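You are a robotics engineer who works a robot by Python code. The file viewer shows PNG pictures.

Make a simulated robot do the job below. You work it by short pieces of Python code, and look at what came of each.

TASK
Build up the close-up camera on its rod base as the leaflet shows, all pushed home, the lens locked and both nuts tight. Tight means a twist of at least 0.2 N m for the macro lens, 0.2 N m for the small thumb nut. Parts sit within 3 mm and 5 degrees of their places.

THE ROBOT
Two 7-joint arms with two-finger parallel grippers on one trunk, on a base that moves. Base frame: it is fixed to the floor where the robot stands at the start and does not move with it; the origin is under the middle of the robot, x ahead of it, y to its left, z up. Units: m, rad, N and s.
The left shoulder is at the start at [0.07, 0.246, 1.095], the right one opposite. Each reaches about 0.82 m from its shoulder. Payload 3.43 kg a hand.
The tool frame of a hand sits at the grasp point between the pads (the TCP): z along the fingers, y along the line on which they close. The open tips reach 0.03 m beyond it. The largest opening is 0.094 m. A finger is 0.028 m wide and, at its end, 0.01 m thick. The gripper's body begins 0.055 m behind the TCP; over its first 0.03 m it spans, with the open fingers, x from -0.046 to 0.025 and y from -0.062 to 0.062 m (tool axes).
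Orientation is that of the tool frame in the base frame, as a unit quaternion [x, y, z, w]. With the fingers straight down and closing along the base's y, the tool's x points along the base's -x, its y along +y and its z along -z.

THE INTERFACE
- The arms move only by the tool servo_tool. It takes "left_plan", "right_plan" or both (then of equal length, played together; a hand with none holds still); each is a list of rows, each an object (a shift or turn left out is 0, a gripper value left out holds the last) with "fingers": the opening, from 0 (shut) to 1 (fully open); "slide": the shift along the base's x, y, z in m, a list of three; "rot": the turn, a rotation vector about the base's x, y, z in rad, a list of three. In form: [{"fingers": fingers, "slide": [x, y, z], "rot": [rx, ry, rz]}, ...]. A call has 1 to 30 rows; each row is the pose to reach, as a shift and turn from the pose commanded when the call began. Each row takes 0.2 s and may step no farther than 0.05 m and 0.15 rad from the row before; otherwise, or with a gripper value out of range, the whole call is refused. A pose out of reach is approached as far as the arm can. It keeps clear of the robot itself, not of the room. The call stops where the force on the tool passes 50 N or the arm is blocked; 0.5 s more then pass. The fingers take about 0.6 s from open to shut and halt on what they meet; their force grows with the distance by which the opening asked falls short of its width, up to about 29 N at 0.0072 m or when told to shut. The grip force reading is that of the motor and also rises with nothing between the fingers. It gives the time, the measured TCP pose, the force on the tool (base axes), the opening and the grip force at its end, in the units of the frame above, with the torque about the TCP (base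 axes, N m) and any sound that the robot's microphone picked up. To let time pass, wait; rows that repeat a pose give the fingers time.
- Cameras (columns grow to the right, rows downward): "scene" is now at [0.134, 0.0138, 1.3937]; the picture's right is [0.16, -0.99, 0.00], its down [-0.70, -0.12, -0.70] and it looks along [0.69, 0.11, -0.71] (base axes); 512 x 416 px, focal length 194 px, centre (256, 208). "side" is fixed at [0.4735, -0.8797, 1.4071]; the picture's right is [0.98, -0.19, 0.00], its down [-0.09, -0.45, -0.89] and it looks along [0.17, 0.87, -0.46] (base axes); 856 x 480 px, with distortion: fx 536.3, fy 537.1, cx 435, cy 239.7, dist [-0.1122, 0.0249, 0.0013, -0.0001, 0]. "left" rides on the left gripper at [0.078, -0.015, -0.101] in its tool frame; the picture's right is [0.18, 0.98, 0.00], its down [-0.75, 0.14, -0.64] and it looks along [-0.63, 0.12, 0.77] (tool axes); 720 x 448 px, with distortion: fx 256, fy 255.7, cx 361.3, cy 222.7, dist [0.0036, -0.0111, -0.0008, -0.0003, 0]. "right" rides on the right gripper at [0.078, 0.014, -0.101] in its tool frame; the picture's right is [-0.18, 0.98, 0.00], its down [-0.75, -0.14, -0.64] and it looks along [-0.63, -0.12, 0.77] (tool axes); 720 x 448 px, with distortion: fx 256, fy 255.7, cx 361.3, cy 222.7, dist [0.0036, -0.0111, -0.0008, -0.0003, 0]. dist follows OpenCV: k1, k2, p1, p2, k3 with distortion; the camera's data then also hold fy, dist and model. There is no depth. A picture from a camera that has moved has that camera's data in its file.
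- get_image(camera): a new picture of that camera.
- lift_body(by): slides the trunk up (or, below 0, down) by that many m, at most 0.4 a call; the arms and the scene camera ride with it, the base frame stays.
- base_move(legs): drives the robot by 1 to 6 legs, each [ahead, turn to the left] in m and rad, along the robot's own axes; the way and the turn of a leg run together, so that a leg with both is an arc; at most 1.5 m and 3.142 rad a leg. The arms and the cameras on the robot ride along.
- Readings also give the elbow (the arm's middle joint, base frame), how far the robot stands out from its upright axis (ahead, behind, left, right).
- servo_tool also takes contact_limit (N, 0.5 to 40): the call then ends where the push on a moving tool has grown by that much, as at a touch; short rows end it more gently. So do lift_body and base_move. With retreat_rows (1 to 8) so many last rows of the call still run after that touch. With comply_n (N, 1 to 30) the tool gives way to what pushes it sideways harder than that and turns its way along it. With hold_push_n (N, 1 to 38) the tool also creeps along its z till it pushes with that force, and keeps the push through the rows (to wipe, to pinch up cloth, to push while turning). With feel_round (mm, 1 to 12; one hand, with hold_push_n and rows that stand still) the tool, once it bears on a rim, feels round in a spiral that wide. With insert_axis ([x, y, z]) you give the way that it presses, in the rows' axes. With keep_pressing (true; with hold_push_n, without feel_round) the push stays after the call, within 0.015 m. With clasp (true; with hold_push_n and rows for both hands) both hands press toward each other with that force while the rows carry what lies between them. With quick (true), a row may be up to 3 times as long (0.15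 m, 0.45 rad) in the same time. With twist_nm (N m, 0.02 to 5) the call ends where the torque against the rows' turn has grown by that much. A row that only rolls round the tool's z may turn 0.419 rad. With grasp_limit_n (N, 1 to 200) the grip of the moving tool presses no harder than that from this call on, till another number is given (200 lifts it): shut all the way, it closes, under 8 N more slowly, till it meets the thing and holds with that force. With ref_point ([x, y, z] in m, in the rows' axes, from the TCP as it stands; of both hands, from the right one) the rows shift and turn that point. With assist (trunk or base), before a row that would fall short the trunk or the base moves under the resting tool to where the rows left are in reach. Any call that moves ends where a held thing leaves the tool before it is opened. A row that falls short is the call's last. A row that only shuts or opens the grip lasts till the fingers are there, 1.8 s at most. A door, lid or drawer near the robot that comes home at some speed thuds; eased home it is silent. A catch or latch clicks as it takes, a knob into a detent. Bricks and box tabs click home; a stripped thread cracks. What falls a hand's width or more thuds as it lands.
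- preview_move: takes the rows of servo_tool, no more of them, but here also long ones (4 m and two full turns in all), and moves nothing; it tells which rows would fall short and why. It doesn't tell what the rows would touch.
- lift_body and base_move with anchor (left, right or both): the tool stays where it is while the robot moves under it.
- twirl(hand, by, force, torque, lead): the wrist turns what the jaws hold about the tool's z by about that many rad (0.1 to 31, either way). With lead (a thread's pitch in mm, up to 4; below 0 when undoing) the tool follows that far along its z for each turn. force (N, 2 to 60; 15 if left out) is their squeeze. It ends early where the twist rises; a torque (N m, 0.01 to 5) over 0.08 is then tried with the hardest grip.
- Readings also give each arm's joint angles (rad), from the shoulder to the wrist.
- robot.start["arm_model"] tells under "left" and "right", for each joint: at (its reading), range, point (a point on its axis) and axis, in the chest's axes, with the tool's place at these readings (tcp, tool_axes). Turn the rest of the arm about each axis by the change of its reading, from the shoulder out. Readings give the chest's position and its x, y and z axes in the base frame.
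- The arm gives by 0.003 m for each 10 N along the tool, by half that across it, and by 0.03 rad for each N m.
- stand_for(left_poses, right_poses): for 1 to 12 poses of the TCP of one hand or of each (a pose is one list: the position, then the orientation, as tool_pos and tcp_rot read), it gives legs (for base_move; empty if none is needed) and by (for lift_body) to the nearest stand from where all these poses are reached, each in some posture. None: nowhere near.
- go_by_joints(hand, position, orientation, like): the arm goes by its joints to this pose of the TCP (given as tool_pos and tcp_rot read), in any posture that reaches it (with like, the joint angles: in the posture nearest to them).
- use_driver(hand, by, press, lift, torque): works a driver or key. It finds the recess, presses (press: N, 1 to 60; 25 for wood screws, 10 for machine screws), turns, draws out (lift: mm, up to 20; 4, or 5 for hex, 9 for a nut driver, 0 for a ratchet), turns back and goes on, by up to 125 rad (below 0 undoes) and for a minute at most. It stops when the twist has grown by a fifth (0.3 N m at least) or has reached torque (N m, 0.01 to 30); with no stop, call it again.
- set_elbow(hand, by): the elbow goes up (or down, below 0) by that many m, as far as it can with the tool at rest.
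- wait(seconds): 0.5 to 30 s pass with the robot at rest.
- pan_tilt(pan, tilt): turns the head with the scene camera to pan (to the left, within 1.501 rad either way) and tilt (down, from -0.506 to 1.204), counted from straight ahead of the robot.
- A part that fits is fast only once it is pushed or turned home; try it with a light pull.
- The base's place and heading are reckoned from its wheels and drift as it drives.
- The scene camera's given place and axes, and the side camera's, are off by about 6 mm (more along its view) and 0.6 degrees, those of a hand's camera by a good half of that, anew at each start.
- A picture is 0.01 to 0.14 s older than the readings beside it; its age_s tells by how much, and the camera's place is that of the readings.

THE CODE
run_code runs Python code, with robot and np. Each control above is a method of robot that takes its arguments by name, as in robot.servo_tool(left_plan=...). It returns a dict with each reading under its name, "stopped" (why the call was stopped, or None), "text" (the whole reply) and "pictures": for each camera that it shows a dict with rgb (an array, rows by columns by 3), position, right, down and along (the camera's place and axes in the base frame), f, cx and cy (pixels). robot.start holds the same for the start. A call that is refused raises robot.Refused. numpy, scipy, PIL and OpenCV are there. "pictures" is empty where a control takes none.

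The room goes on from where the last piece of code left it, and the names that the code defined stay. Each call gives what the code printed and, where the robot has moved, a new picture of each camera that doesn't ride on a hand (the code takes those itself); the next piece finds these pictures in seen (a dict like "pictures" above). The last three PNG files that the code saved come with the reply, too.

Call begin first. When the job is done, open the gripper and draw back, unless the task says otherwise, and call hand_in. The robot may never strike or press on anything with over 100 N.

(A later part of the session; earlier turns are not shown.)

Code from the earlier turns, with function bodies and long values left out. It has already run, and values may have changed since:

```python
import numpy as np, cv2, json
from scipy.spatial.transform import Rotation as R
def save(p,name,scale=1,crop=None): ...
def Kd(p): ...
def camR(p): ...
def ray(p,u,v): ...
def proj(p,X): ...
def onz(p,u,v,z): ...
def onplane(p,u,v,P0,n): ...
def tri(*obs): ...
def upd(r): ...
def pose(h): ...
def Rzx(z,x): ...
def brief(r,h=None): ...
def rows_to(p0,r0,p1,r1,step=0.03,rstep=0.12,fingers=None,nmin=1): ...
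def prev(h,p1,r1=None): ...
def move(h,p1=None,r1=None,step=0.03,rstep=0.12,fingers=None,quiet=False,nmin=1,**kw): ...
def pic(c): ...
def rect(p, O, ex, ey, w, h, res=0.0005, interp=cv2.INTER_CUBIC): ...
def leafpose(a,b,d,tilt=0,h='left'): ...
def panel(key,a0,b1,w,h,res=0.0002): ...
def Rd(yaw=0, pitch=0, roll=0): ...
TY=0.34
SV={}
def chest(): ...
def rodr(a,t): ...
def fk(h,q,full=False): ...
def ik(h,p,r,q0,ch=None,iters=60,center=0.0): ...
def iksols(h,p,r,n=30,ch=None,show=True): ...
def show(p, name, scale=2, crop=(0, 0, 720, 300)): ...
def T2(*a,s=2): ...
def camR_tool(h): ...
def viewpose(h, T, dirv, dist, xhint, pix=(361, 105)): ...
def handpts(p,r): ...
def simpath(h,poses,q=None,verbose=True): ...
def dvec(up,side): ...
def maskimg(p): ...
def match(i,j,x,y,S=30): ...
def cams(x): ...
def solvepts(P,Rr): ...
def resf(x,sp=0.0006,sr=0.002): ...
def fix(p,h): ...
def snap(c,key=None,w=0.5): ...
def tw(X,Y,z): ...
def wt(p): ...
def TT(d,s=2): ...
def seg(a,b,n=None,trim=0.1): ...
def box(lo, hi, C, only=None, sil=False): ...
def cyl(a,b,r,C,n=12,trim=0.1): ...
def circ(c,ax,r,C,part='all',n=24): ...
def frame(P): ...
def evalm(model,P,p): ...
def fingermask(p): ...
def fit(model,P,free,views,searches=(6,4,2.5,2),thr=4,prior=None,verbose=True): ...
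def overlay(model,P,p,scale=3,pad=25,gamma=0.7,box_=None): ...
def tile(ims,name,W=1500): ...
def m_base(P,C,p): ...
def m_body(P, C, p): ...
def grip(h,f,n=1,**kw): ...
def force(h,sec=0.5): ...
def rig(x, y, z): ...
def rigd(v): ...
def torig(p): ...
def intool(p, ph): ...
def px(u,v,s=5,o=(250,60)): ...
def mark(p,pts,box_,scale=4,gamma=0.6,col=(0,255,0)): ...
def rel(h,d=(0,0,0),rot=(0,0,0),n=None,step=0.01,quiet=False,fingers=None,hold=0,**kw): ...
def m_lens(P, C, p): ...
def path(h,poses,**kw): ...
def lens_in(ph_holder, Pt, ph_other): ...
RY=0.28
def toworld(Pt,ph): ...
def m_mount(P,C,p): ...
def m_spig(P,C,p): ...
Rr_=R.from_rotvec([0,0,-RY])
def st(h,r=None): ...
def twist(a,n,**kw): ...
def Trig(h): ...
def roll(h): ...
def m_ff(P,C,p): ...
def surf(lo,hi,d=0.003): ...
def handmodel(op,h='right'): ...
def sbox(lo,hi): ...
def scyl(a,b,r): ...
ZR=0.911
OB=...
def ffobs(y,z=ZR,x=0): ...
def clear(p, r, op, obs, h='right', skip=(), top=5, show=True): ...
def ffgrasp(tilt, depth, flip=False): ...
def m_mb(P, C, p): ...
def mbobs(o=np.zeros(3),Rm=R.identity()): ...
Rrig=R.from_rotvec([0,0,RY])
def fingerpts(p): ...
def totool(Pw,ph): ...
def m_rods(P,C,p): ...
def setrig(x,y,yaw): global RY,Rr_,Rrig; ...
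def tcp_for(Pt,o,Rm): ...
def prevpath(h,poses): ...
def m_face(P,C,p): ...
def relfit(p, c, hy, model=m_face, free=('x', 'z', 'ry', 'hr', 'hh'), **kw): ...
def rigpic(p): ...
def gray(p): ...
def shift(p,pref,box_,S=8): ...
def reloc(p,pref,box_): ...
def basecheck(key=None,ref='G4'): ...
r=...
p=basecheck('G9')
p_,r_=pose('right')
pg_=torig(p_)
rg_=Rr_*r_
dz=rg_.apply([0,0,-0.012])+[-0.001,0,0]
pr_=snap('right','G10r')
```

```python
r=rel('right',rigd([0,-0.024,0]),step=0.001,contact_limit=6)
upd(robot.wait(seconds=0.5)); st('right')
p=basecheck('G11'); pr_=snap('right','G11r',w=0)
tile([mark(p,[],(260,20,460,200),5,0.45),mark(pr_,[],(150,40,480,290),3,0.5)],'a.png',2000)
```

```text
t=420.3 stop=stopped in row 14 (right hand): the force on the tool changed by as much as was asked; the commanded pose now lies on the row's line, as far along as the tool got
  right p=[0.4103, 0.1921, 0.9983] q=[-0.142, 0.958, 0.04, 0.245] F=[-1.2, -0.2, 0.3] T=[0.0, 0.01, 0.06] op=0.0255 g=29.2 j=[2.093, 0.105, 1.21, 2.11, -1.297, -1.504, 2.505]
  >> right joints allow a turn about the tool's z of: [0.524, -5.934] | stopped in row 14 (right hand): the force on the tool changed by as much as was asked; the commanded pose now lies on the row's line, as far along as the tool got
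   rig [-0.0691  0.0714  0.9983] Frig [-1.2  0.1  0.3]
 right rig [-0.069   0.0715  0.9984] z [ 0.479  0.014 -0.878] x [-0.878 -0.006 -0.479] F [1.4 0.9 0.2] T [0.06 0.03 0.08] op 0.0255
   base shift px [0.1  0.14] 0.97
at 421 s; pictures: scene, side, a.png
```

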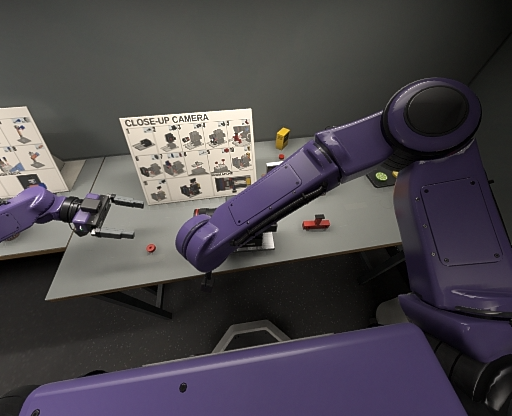

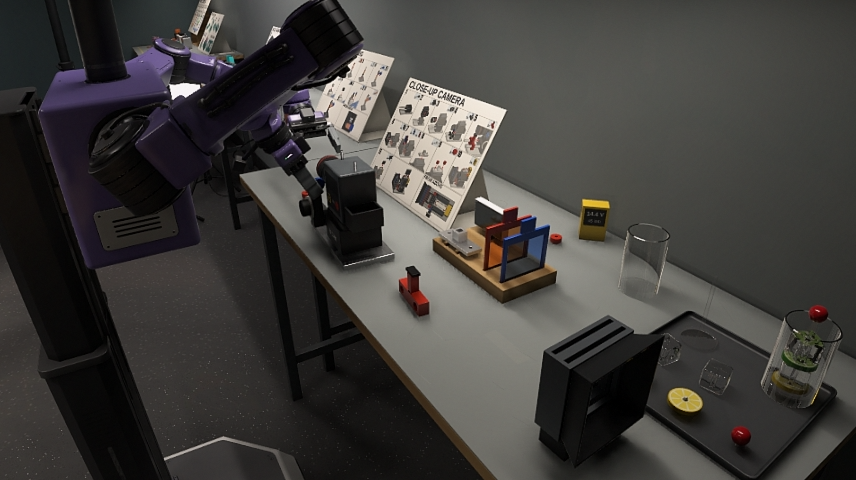

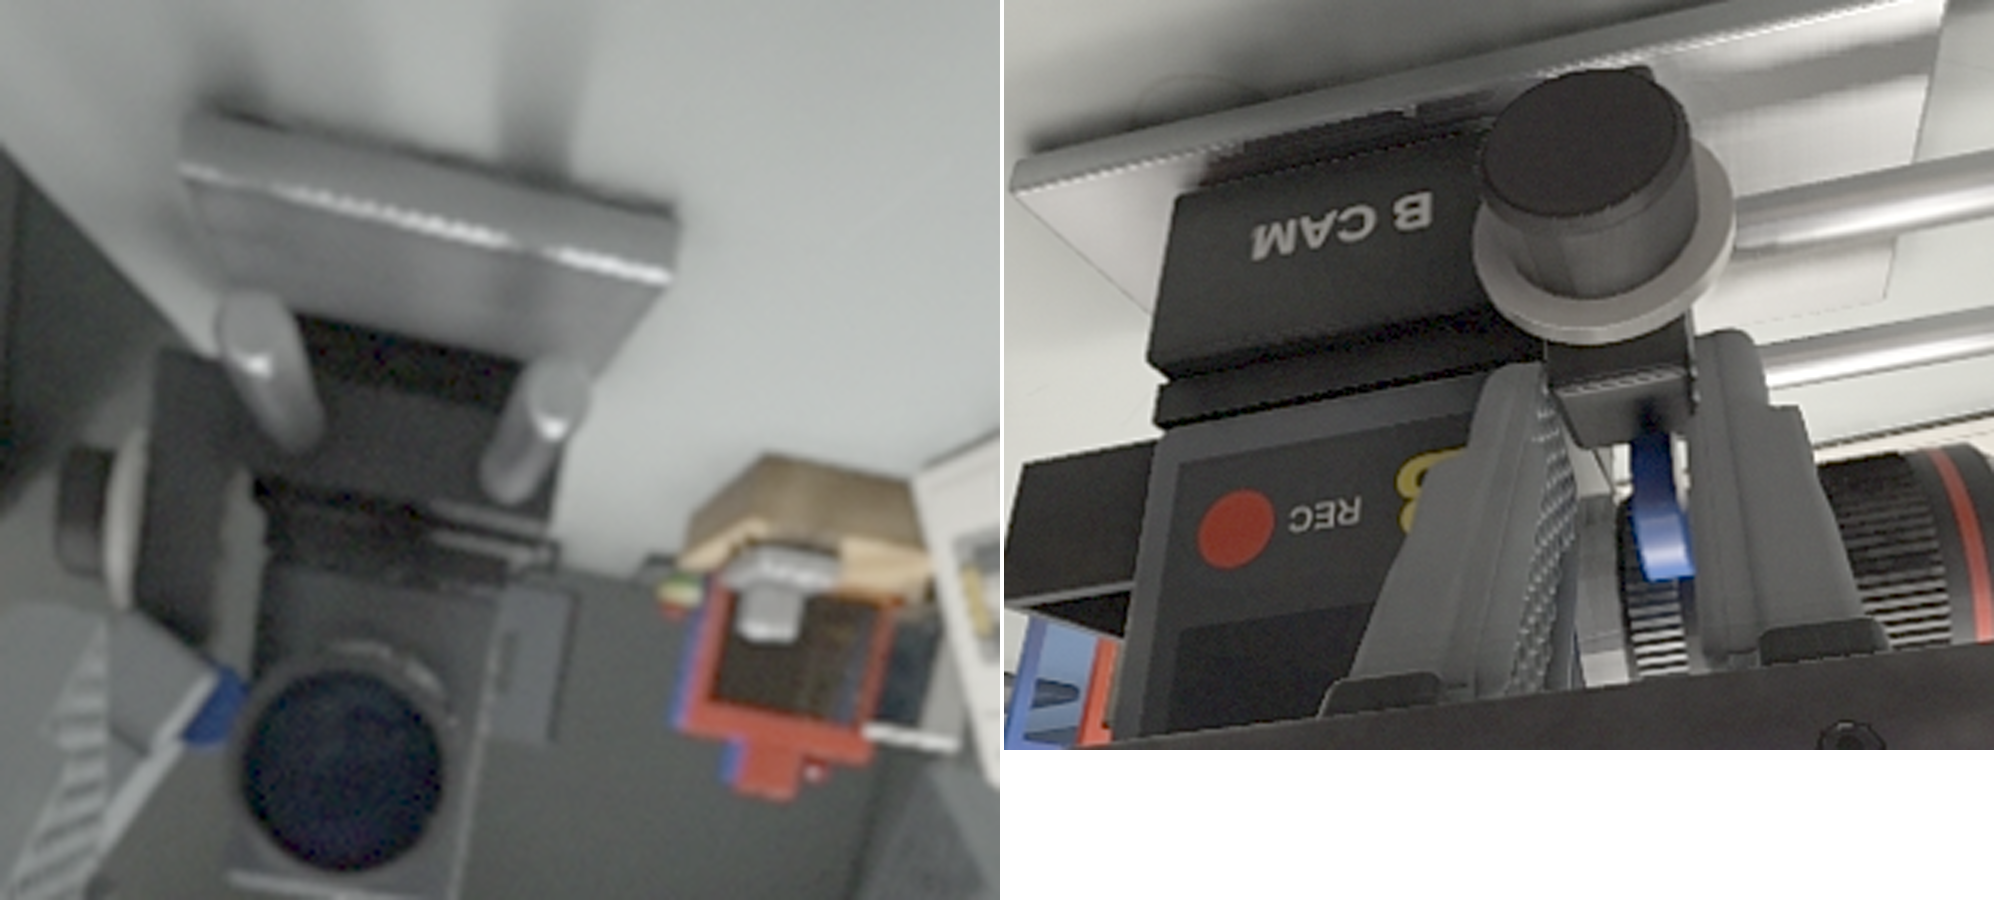

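```python
grip('right',0.031/0.094); 
rel('right',rigd([-0.006,0.001,0.004]),n=2,quiet=True,contact_limit=4)
rel('right',rigd([-0.02,0.0,0.04]),n=3,quiet=True); st('right')
pr_=snap('right','G12r')
def pushpose(d,rollang,xc,zc,yface,op=0.0):
    d=np.array(d,float); d/=np.linalg.norm(d)
    r=R.from_rotvec(d*rollang)*Rzx(d,[0,0,1])
    hm=handmodel(op); F=np.vstack([hm['fingerP'],hm['fingerM']]); W=r.apply(F)
    m=W[:,1].min(); sel=W[W[:,1]<m+0.0004]; c=sel.mean(0)
    return np.array([xc,yface,zc])-c,r,np.ptp(sel,axis=0)
def search_push(obs,yface,skipn,h,zc=0.917,xcs=(0,),n=600,seed=0,side=None):
    rs=np.random.RandomState(seed); out=[]
    for i in range(n):
        az=rs.uniform(-1.35,1.35) if side is None else side*rs.uniform(0.2,1.4); el=rs.uniform(0.2,1.0); ro=rs.choice([0,np.pi/2,np.pi,-np.pi/2])+rs.uniform(-0.5,0.5); xc=rs.choice(xcs)
        d=[np.sin(az)*np.cos(el),-np.cos(az)*np.cos(el),-np.sin(el)]
        p,r,_=pushpose(d,ro,xc,zc,yface)
        c=clear(p,r,0.0,obs,h,skip=skipn,show=False); out.append((c,az,el,ro,xc))
    out.sort(reverse=True); return out
import time; t=time.time()
obs={**OB,**ffobs(0.0625)}
for side in(1,-1):
    res=search_push(obs,0.075,[('finger','ffbar')],'right' if side==1 else 'left',n=250,side=side,xcs=(0,-0.008*side))
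    for x_ in res[:4]: print(np.round(x_,3))
print(time.time()-t)
save(mark(pr_,[],(150,0,480,290),3,0.45),'a.png')
```

```text
right rig [-0.0946  0.0729  1.0403] z [ 0.479  0.004 -0.878] x [-0.877 -0.011 -0.479] F [0.9 0.  0.7] T [-0.   -0.01  0.  ] op 0.0306
[ 0.001  1.057  0.711 -0.478 -0.008]
[ 0.     1.173  0.479  2.906 -0.008]
[-0.002  1.037  0.563  2.692 -0.008]
[-0.002  1.076  0.45   1.283  0.   ]
[ 0.002 -1.155  0.476  3.605  0.008]
[-0.001 -1.327  0.605 -1.281  0.008]
[-0.001 -1.36   0.606 -1.234  0.   ]
[-0.001 -1.321  0.691 -1.207  0.008]
8.758754014968872
at 424 s; pictures: scene, side, a.png
```

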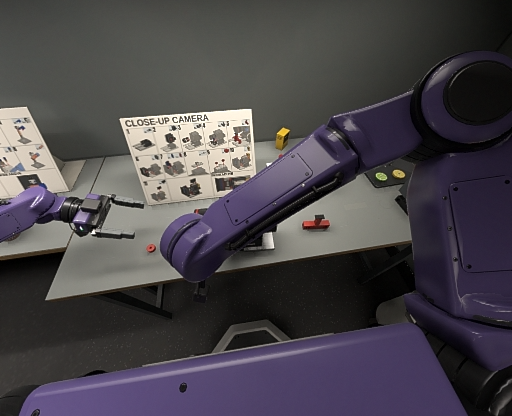

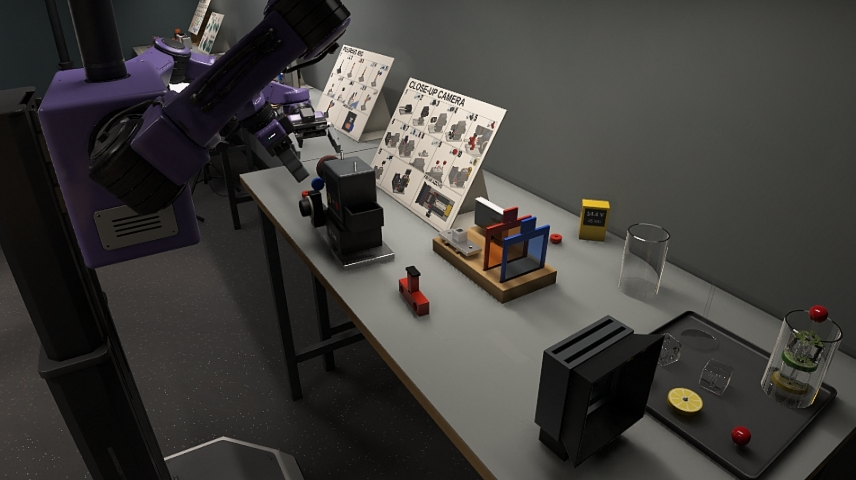

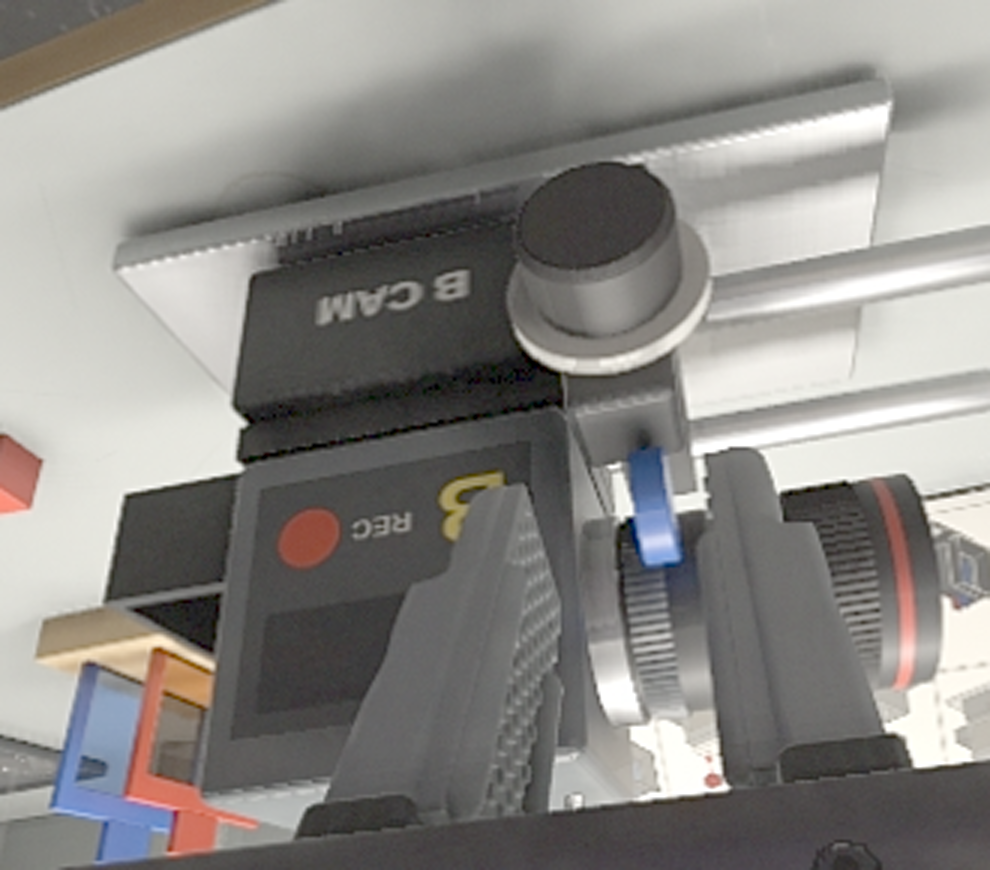

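```python
def m_knob(P,C,p):
    kz=0.0335
    L=circ([-0.089,0,kz],[1,0,0],0.0168,C,n=32)+circ([-0.073,0,kz],[1,0,0],P['wr'],C,'far',n=32)+circ([-0.069,0,kz],[1,0,0],P['wr'],C,'near',n=32)
    L+=cyl([-0.075,0,kz],[-0.087,0,kz],0.018,C,n=4)
    L+=circ([-0.045,-0.001,0.078],[0,1,0],0.0135,C,'near',n=16)+circ([-0.045,0.007,0.078],[0,1,0],0.0135,C,'near',n=16)
    return L
q=rigpic(pr_); PK=dict(x=0,y=0.0715,z=ZR,yaw=0,wr=0.024)
PK=fit(m_knob,PK,['x','y','z','wr'],[q],searches=(5,3,2),prior=dict(x=0.001,z=0.002))
def m_blk(P,C,p):
    on=np.ones(12,bool)
    return [seg([-.045,-.05,.875],[-.045,-.05,.928])+(on,),seg([-.038,-.05,.945],[-.038,-.05,1.04])+(on,),seg([-.055,-.09,.872],[-.055,.155,.872])+(on,),seg([-.045,.05,.90],[-.045,.05,.928])+(on,),seg([-.038,.05,.945],[-.038,.05,1.04])+(on,)]
tile([overlay(m_knob,PK,q,5,gamma=0.45),overlay(m_blk,dict(x=0,y=0,z=0),q,3,gamma=0.45)],'a.png',2000)
tl=0.15; d=np.array([np.sin(tl),0,-np.cos(tl)]); n=np.array([np.cos(tl),0,np.sin(tl)])
tip=np.array([-0.0755,PK['y'],0.9365])-n*0.014; pK=tip-d*0.03; rK=Rzx(d,-n); print(pK)
clear(pK,rK,0.036,{**OB,**ffobs(PK['y'])},skip=[('finger','ffknob')])
```

```text
n [75] mad 0.29 x=-0.0024(0.5) y=0.0719(0.1) z=0.9103(0.7) wr=0.0238(0.2)
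[-0.0938  0.0719  0.9641]
   fingerM/ffdisc 2.5, fingerP/ffdisc 2.5, fingerP/fftower 8.5, fingerM/fftower 8.5, body/body 16.6
at 424 s; pictures: a.png
```

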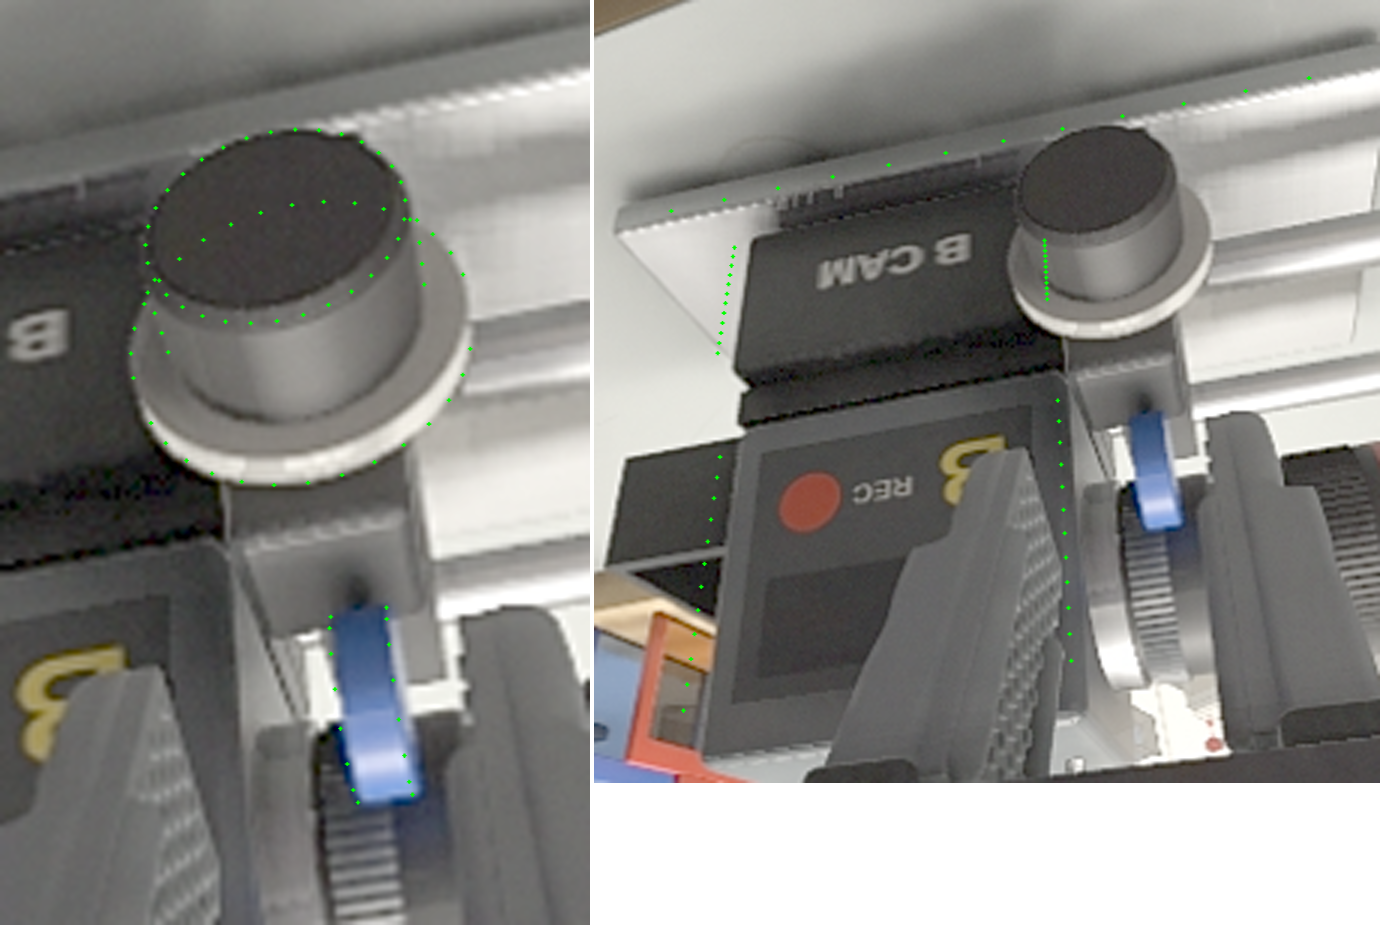

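```python
pK=pK+[-0.0015,0,0]
path('right',[(rig(*(pK+[-0.008,0,0.055])),Rrig*rK)],fingers=0.55)
move('right',rig(*(pK+[-0.002,0,0.035])),Rrig*rK,quiet=True)
r=move('right',rig(*pK),Rrig*rK,contact_limit=4); st('right')
assert not r['stopped']
grip('right',0.0,grasp_limit_n=20); st('right')
pr_=snap('right','G13r')
r=rel('right',rigd([0,-0.014,0]),step=0.001,contact_limit=6)
upd(robot.wait(seconds=0.5)); st('right')
p=basecheck('G14'); p2=snap('right','G14r',w=0)
tile([mark(pr_,[],(200,40,480,290),3,0.45),mark(p2,[],(200,40,480,290),3,0.45)],'a.png',2000)
```

```text
t=425.0 stop=None
  right p=[0.3771, 0.1829, 1.0205] q=[-0.136, 0.988, 0.012, 0.073] F=[1.0, 0.0, 0.0] T=[-0.01, 0.01, 0.0] op=0.0515 g=0.0 j=[2.03, 0.195, 1.333, 2.037, -0.918, -1.534, 2.286]
  >> right joints allow a turn about the tool's z of: [1.745, -5.934]
   elbow [0.4768, -0.1231, 1.3038] rig [-0.1035  0.0717  1.0205]
t=427.8 stop=None
  right p=[0.3847, 0.1856, 0.9636] q=[-0.141, 0.987, 0.006, 0.075] F=[0.6, 0.0, -0.6] T=[-0.01, -0.02, 0.0] op=0.0515 g=0.0 j=[1.93, 0.15, 1.241, 2.007, -1.077, -1.459, 2.281]
  >> right joints allow a turn about the tool's z of: [1.222, -5.76]
 right rig [-0.0955  0.0722  0.9636] z [ 0.15  -0.008 -0.989] x [-0.989 -0.006 -0.15 ] F [ 0.6 -0.2 -0.6] T [-0.02 -0.02  0.  ] op 0.0515
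 right rig [-0.0954  0.0724  0.9632] z [ 0.154 -0.007 -0.988] x [-0.988 -0.006 -0.154] F [ 1.3 -0.6  0.4] T [0.05 0.03 0.  ] op 0.0356
t=431.7 stop=stopped in row 11 (right hand): the force on the tool changed by as much as was asked; the commanded pose now lies on the row's line, as far along as the tool got
  right p=[0.3858, 0.1799, 0.9637] q=[-0.143, 0.987, 0.012, 0.077] F=[-1.4, 3.0, 0.2] T=[0.03, 0.03, 0.12] op=0.0356 g=17.7 j=[1.941, 0.176, 1.232, 2.039, -1.096, -1.44, 2.276]
  >> right joints allow a turn about the tool's z of: [1.396, -5.76] | stopped in row 11 (right hand): the force on the tool changed by as much as was asked; the commanded pose now lies on the row's line, as far along as the tool got
   rig [-0.096   0.0664  0.9637] Frig [-0.5  3.3  0.2]
 right rig [-0.096   0.0665  0.9637] z [ 0.155  0.003 -0.988] x [-0.988 -0.008 -0.155] F [-0.1  2.7  0.2] T [0.07 0.01 0.16] op 0.0356
   base shift px [0.07 0.18] 0.98
at 432 s; pictures: scene, side, a.png
```

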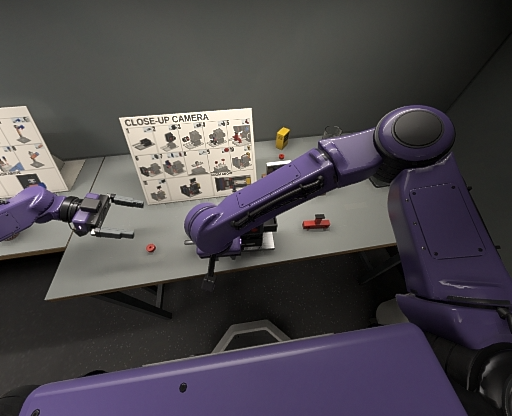

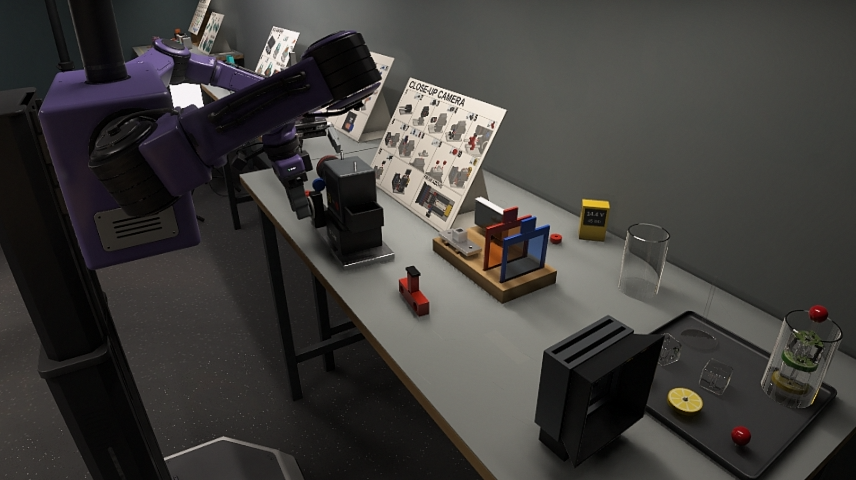

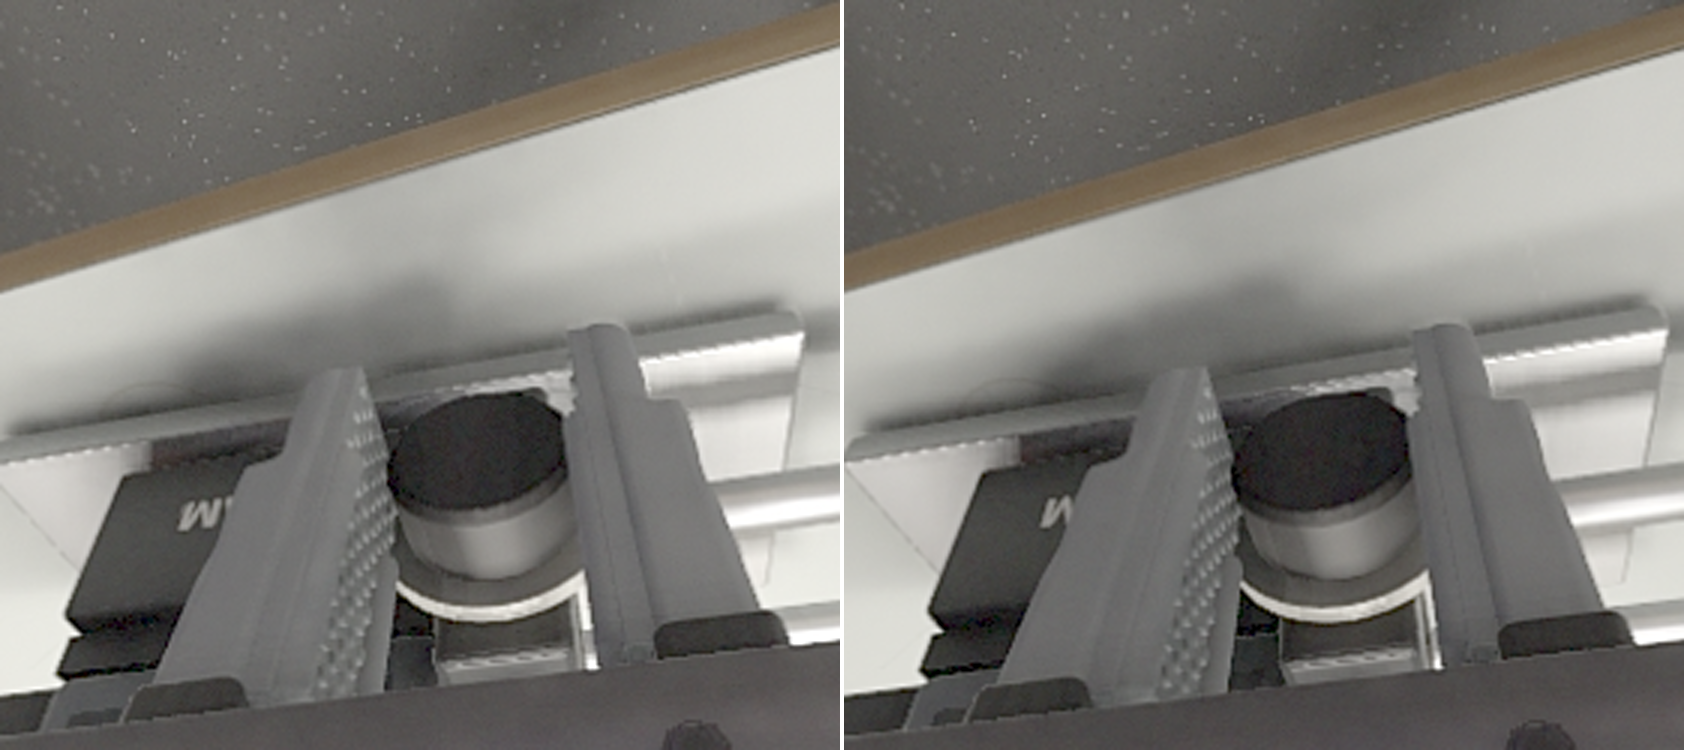

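```python
grip('right',0.55,grasp_limit_n=200)
rel('right',rigd([-0.004,0,0.04]),n=4,quiet=True,contact_limit=4)
path('right',[(rig(-0.11,0.066,1.11),pose('right')[1])],fingers=1.0)
snap('right','G15r')
PS=[(rig(-0.05,0.05,1.15),Rd(RY+1.0)),(rig(0.0,0.06,1.14),Rd(RY+2.2)),(rig(0.02,0.07,1.11),Rd(RY+np.pi,0.1))]
path('right',PS); p2=snap('right','G16r')
show(p2,'a.png',3,(130,0,600,290))
```

```text
t=436.3 stop=None
  right p=[0.372, 0.1748, 1.1093] q=[-0.14, 0.987, 0.009, 0.077] F=[0.9, 0.0, 0.0] T=[-0.02, 0.02, 0.03] op=0.094 g=0.2 j=[2.227, 0.244, 1.44, 1.995, -0.618, -1.665, 2.234]
  >> right joints allow a turn about the tool's z of: [1.571, -6.109]
   elbow [0.4517, -0.1459, 1.3507] rig [-0.1107  0.0653  1.1093]
t=443.8 stop=None
  right p=[0.4963, 0.2135, 1.1111] q=[0.989, 0.138, -0.049, 0.006] F=[-0.9, 0.0, 0.0] T=[-0.03, -0.01, 0.03] op=0.094 g=0.0 j=[1.616, 0.152, 1.866, 1.428, -0.536, -2.431, -0.836]
  >> right joints allow a turn about the tool's z of: [4.887, -2.443]
   elbow [0.5024, -0.1021, 1.1992] rig [0.0195 0.0684 1.1111]
at 444 s; pictures: scene, side, a.png
```

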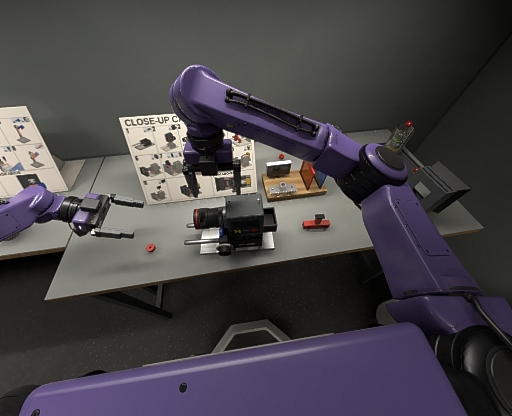

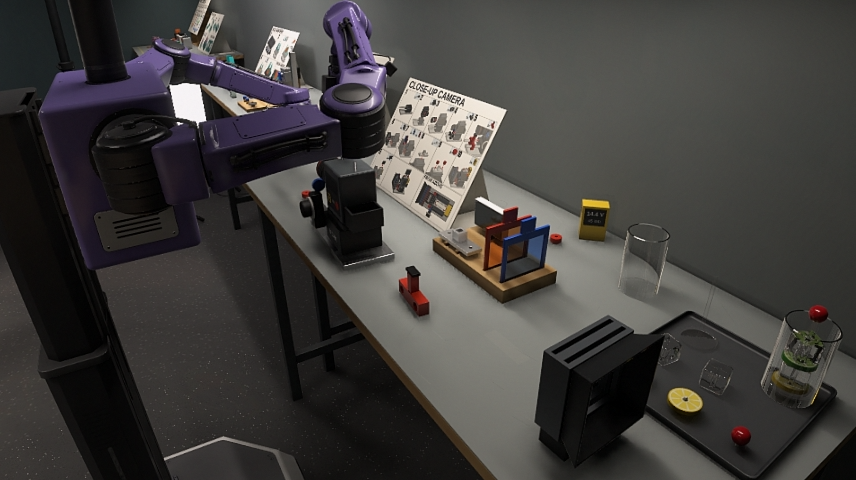

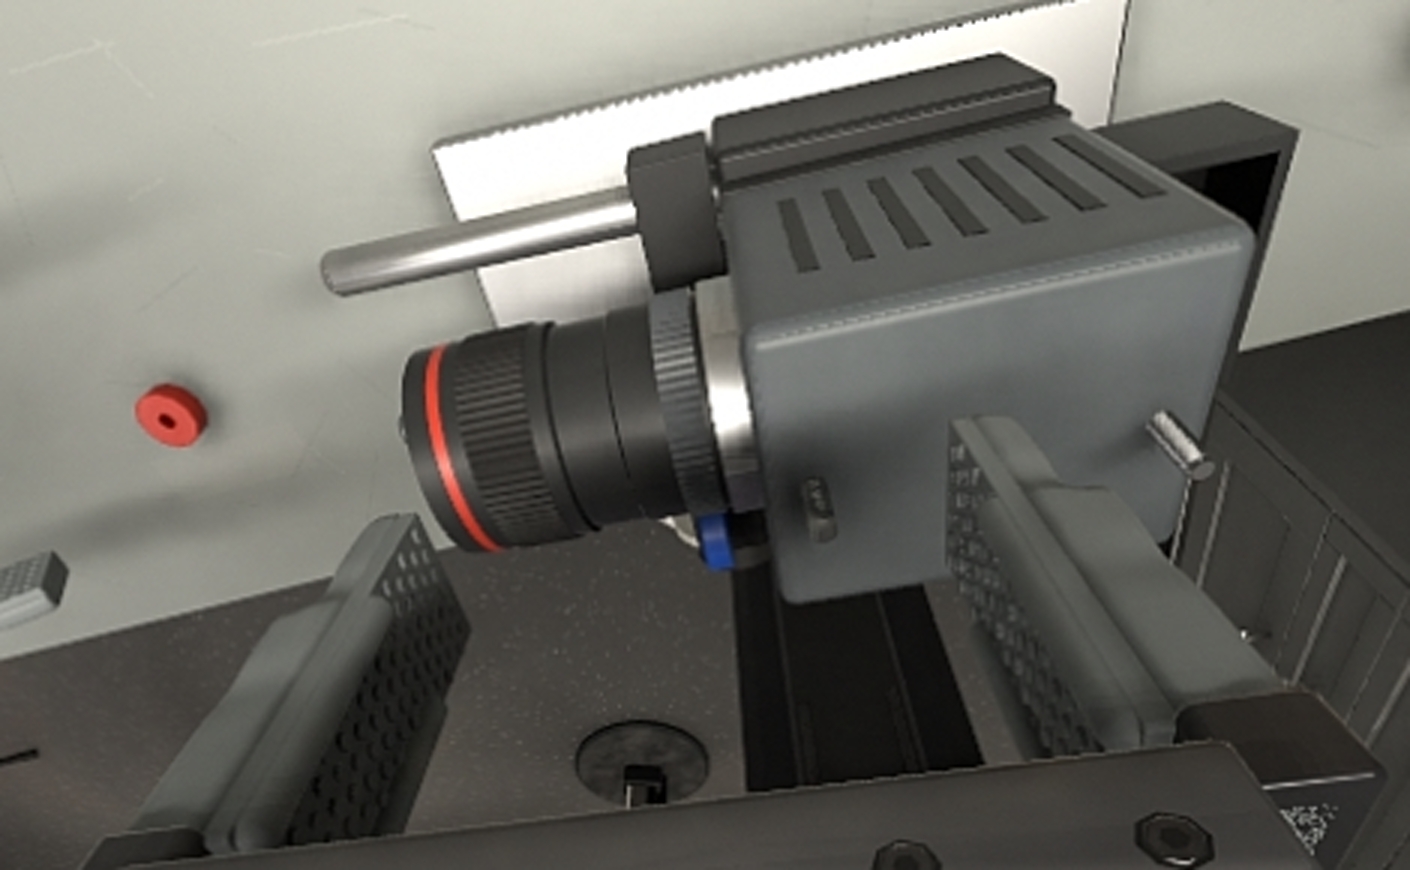

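```python
q=rigpic(p2)
def ortho(q,O,ex,ey,w,h,res=0.0001,g=0.6):
    im=rect(q,O,ex,ey,w,h,res); return (((im/255.)**g)*255).astype(np.uint8)
im=ortho(q,[0.06,0.1,0.924],[0,-1,0],[-1,0,0],0.08,0.06)
for k in range(9): cv2.line(im,(k*100,0),(k*100,15),(0,255,0),1); cv2.putText(im,'%d'%(100-k*10),(k*100,30),0,0.4,(0,120,0))
im2=ortho(q,[0.045,0.1,0.86],[0,-1,0],[0,0,1],0.08,0.08)
for k in range(9): cv2.line(im2,(k*100,0),(k*100,15),(0,255,0),1)
tile([im,im2],'a.png',1700); print(q['position'])
```

```text
[0.1026 0.0523 1.2022]
at 444 s; pictures: a.png
```

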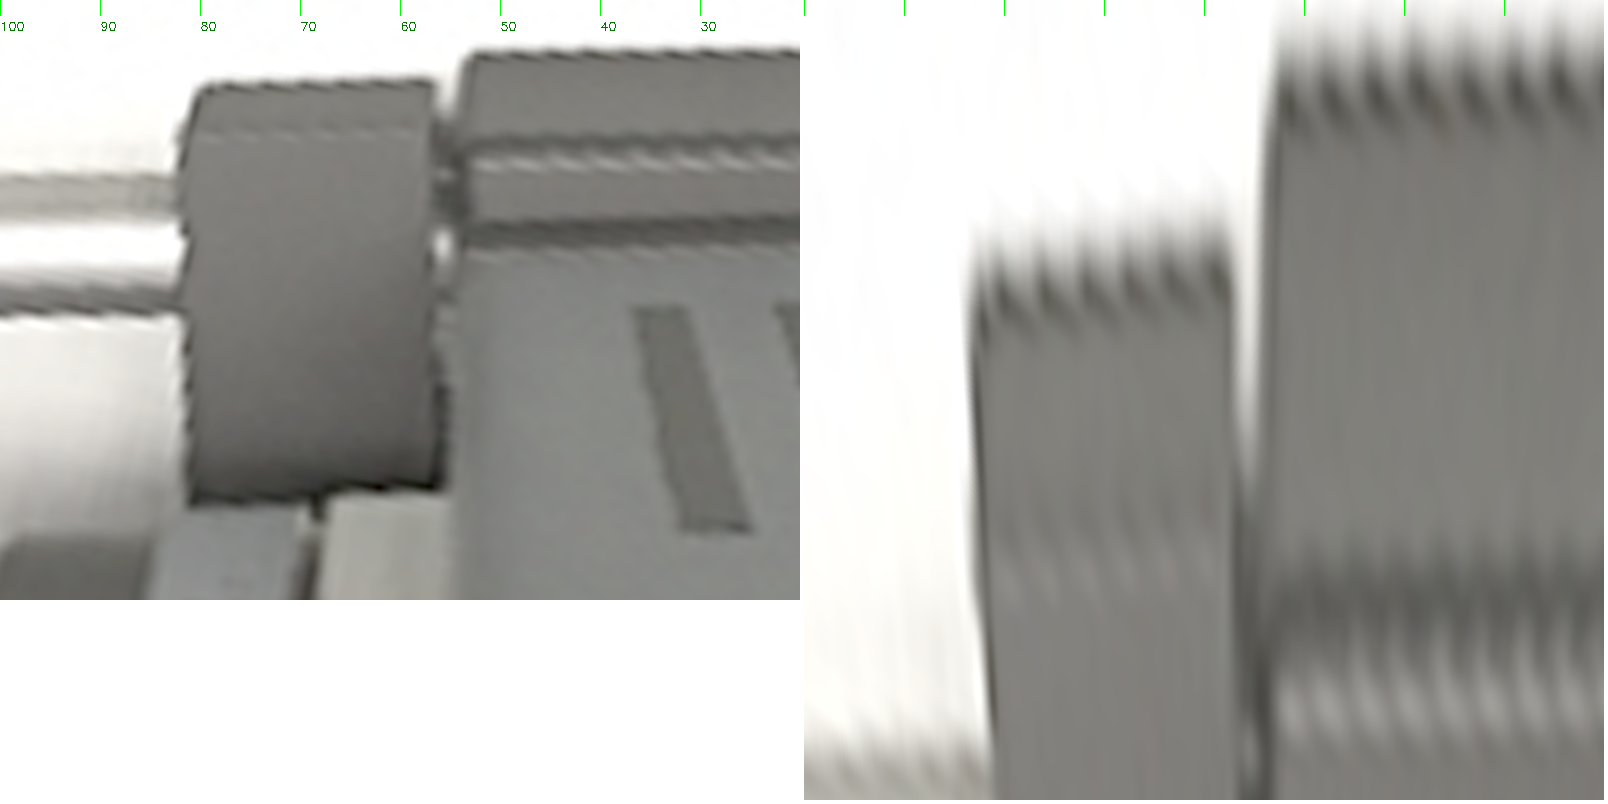

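```python
path('right',[(rig(0.0,0.0,1.15),Rd(RY+2.2)),(rig(0.0,-0.15,1.14),Rd(RY+1.0)),(np.array([0.575,-0.085,1.02]),Rd(TY,0.3)),(np.array([0.57,-0.085,0.98]),Rd(TY,0.3))]); snap('right','S1')
path('right',[(np.array([0.60,-0.09,1.0]),Rd(TY+0.9,0.1))]); snap('right','S2')
tile([mark(SV[k],[],(200,0,520,260),3,0.7) for k in('S1','S2')],'a.png',2000)
```

```text
t=452.4 stop=None
  right p=[0.5686, -0.0855, 0.9806] q=[-0.17, 0.974, 0.026, 0.148] F=[-0.2, 0.4, 0.5] T=[0.03, 0.0, 0.05] op=0.094 g=0.0 j=[1.972, 1.358, 1.1, 2.328, -1.368, -1.527, 1.44]
  >> right joints allow a turn about the tool's z of: [1.571, -4.363]
   elbow [0.3935, -0.4169, 1.1993] rig [ 0.0069 -0.2389  0.9806]
t=455.0 stop=None
  right p=[0.602, -0.0905, 0.9991] q=[-0.579, 0.814, 0.026, 0.042] F=[1.4, -1.2, 1.7] T=[0.01, 0.02, 0.02] op=0.094 g=0.1 j=[1.934, 1.236, 1.197, 2.039, -0.967, -1.669, 0.38]
  >> right joints allow a turn about the tool's z of: [2.618, -3.491]
   elbow [0.42, -0.3912, 1.2108] rig [ 0.0377 -0.2529  0.9991]
at 455 s; pictures: scene, side, a.png
```

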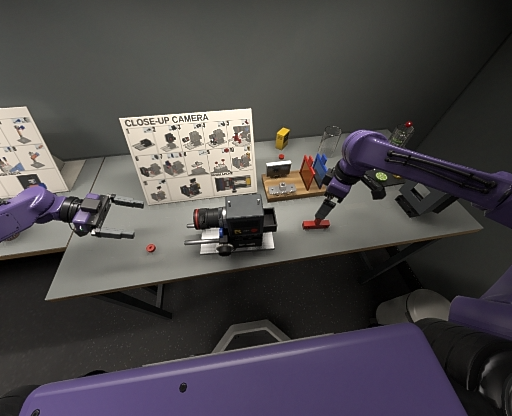

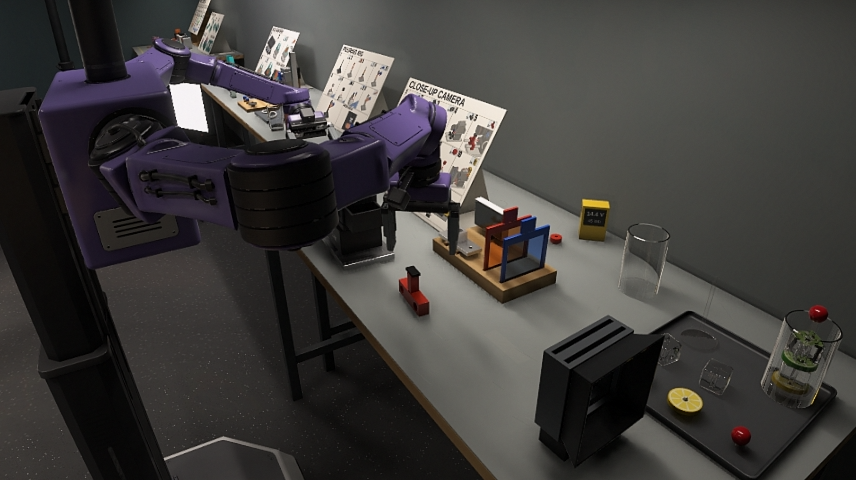

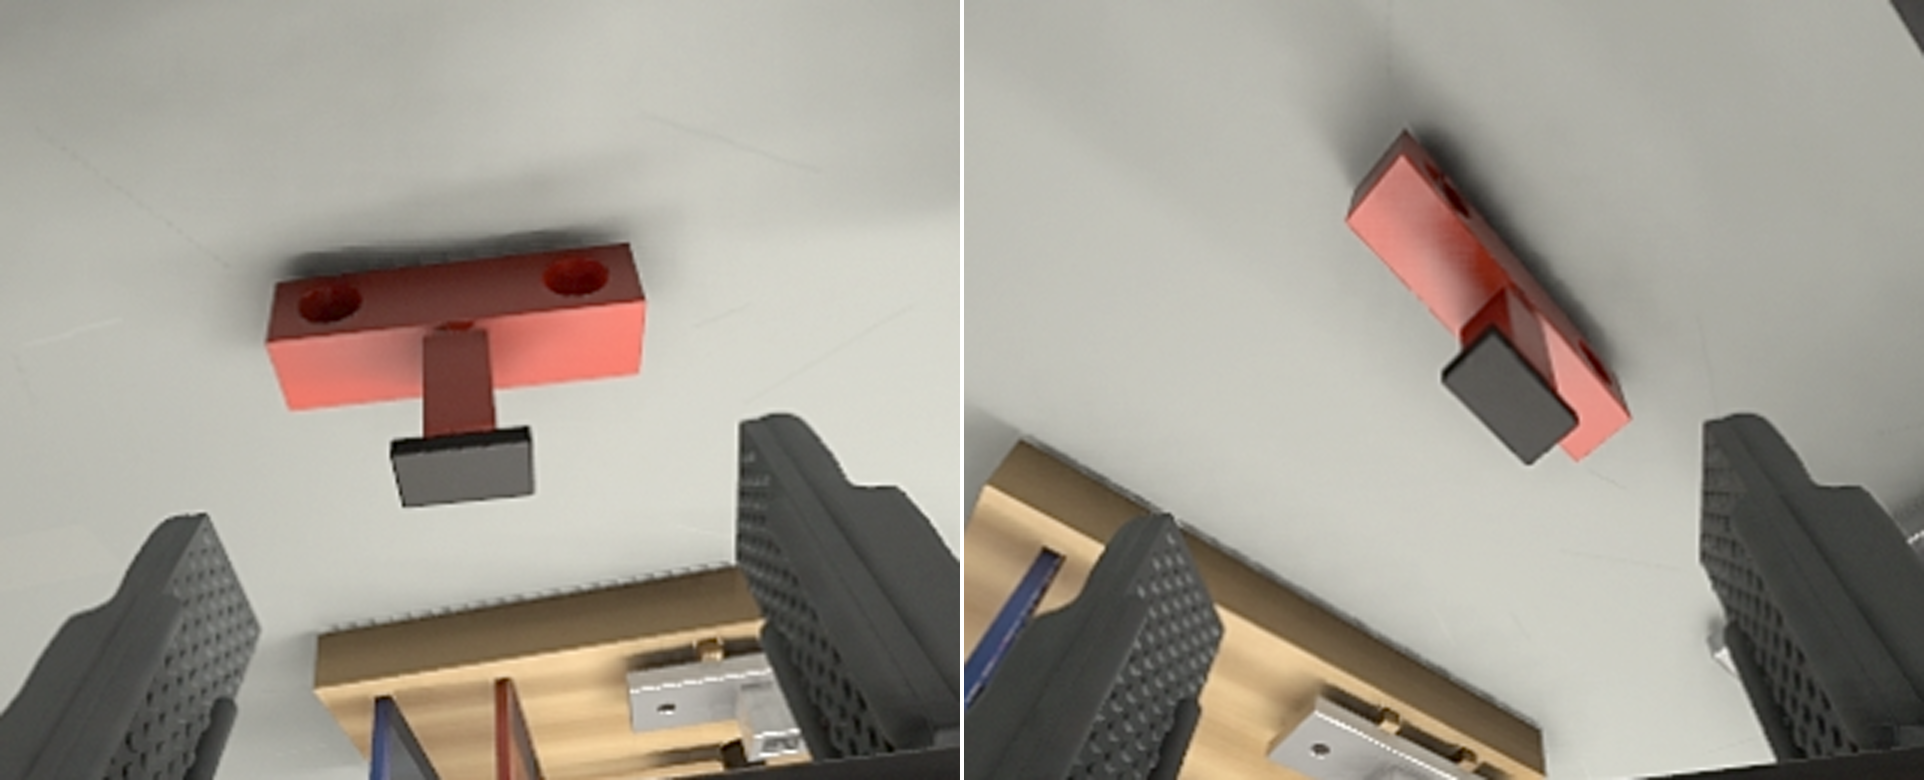

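```python
def p3(u,v,k=0): return px(u-964*k,v,3,(200,0))
a=tri((SV['S1'],*p3(267,343)),(SV['S2'],*p3(1402,154,1))); b=tri((SV['S1'],*p3(646,299)),(SV['S2'],*p3(1631,417,1))); c_=tri((SV['S1'],*p3(463,472)),(SV['S2'],*p3(1510,399,1))); print(a,b,c_)
def m_sup(P,C,p):
    L=box([-P['bx'],-P['hy'],-P['hh']],[P['bx'],P['hy'],P['hh']],C)
    L+=box([-P['px'],-P['py'],P['pz']-0.004],[P['px'],P['py'],P['pz']],C)
    L+=box([-P['qx'],-P['qy'],P['hh']],[P['qx'],P['qy'],P['pz']-0.012],C,only=['x-y','x+y'],sil=True)
    side=np.sign(C[1])
    for s in(-1,1): L+=circ([s*0.03,side*P['hy'],0],[0,1,0],P['hr'],C,n=16)
    return L
d=b[0]-a[0]; ys=np.arctan2(d[1],d[0])
PSu=dict(x=c_[0][0],y=c_[0][1],z=0.875,yaw=ys,bx=0.045,hy=0.01,hh=0.013,px=0.013,py=0.009,pz=c_[0][2]-0.875,qx=0.007,qy=0.007,hr=0.008)
vs=[SV['S1'],SV['S2']]
PSu=fit(m_sup,PSu,['x','y','z','yaw','bx','hy','hh','px','py','pz','qx','qy','hr'],vs,searches=(4,3,2),prior={k:0.003 for k in PSu if k!='yaw'})
tile([overlay(m_sup,PSu,p,5,pad=10) for p in vs],'a.png')
```

```text
(array([ 0.5883, -0.1291,  0.8859]), [0.4, 0.4]) (array([ 0.5656, -0.0422,  0.8846]), [0.5, 0.5]) (array([ 0.5865, -0.0837,  0.9256]), [0.4, 0.4])
n [219, 261] mad 0.24 x=0.5864(0.0) y=-0.0833(0.0) z=0.8732(0.1) yaw=1.8266(1.6) bx=0.0451(0.1) hy=0.0099(0.1) hh=0.0129(0.1) px=0.0148(0.0) py=0.0078(0.1) pz=0.0536(0.2) qx=0.0077(0.1) qy=0.0078(0.1) hr=0.0075(0.1)
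at 455 s; pictures: a.png
```

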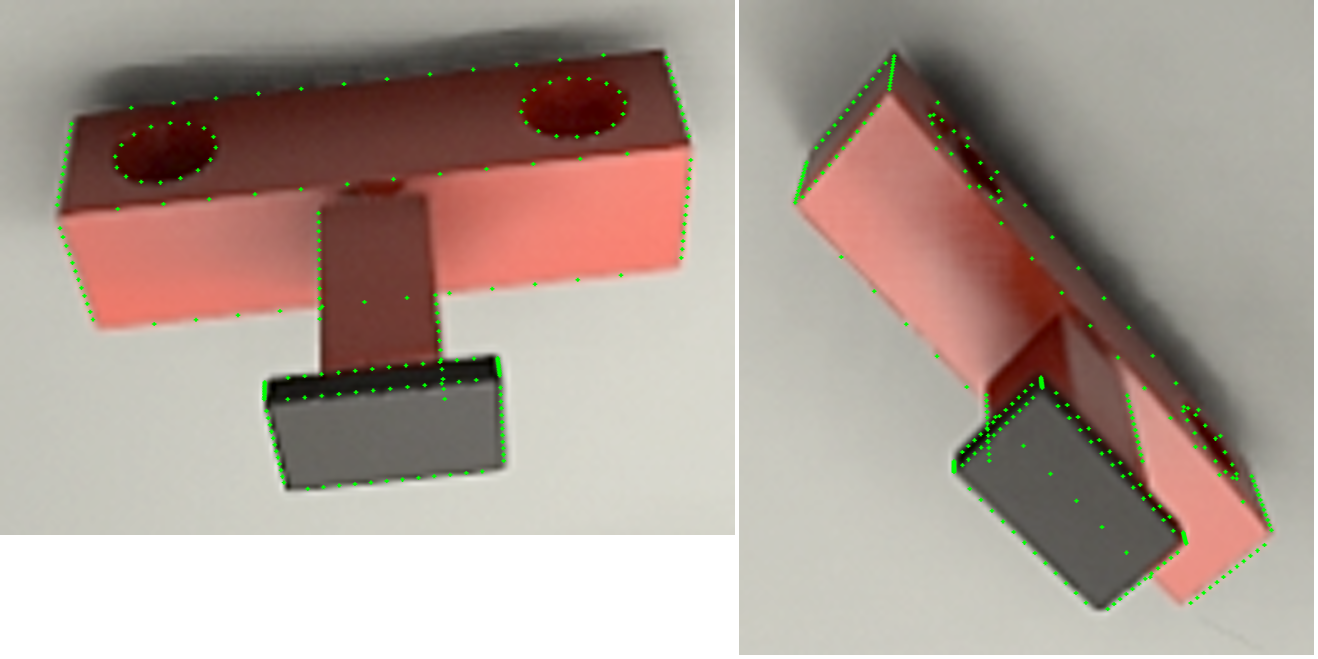

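```python
cs=np.array([PSu['x'],PSu['y'],0]); Rs=Rd(PSu['yaw'])
path('right',[(cs+[0,0,1.0],Rs),(cs+[0,0,0.97],Rs)],fingers=0.42)
p=snap('right','S3'); PS2=fit(m_sup,PSu,['x','y','yaw'],[p],searches=(4,2))
cs=np.array([(PSu['x']+PS2['x'])/2,(PSu['y']+PS2['y'])/2,0])
r=move('right',cs+[0,0,0.9395],Rs,contact_limit=4); assert not r['stopped']
grip('right',0.0); pg=snap('right','S4'); st('right')
rel('right',[0,0,0.04],step=0.01,quiet=True); p=snap('right','S5'); st('right')
PSt=totool(PSu,pg); PSt['y']=0; print(frame(PSt)[0])
a=intool(p,p); PSt=fit(m_sup,PSt,['x','y','ry'],[a],searches=(4,2))
tile([overlay(m_sup,PSu,pg,4,pad=30),overlay(m_sup,PSt,a,4,pad=30)],'a.png')
```

```text
t=457.9 stop=None
  right p=[0.5853, -0.082, 0.9695] q=[0.792, -0.611, -0.001, -0.002] F=[-0.9, 0.2, 0.0] T=[0.0, 0.0, 0.0] op=0.0392 g=0.1 j=[1.852, 1.175, 1.206, 2.046, -1.002, -1.709, -0.12]
  >> right joints allow a turn about the tool's z of: [4.712, -2.967]
   elbow [0.4357, -0.3813, 1.2057] rig [ 0.024  -0.2402  0.9695]
n [264] mad 0.32 x=0.5868(0.0) y=-0.0840(0.1) yaw=1.8266(1.8)
t=460.1 stop=None
  right p=[0.5869, -0.0848, 0.9385] q=[0.792, -0.61, 0.002, 0.0] F=[-0.1, 0.1, 0.3] T=[0.0, 0.04, 0.01] op=0.0392 g=0.1 j=[1.803, 1.161, 1.173, 2.032, -1.084, -1.634, -0.148]
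  >> right joints allow a turn about the tool's z of: [4.887, -2.967]
 right rig [ 0.0246 -0.2434  0.9383] z [ 0.001 -0.002 -1.   ] x [-0.02  -1.     0.002] F [ 0.2 -0.2 -0.1] T [ 0.02 -0.01  0.  ] op 0.0155
 right rig [ 0.026  -0.244   0.9801] z [ 0.002 -0.003 -1.   ] x [-0.02  -1.     0.003] F [-0.7 -0.3 -1.9] T [-0.01  0.01 -0.02] op 0.0155
[-0.0017  0.      0.0651]
n [105] mad 0.33 x=-0.0024(0.1) y=-0.0003(0.1) ry=-0.0049(2.6)
at 463 s; pictures: scene, side, a.png
```

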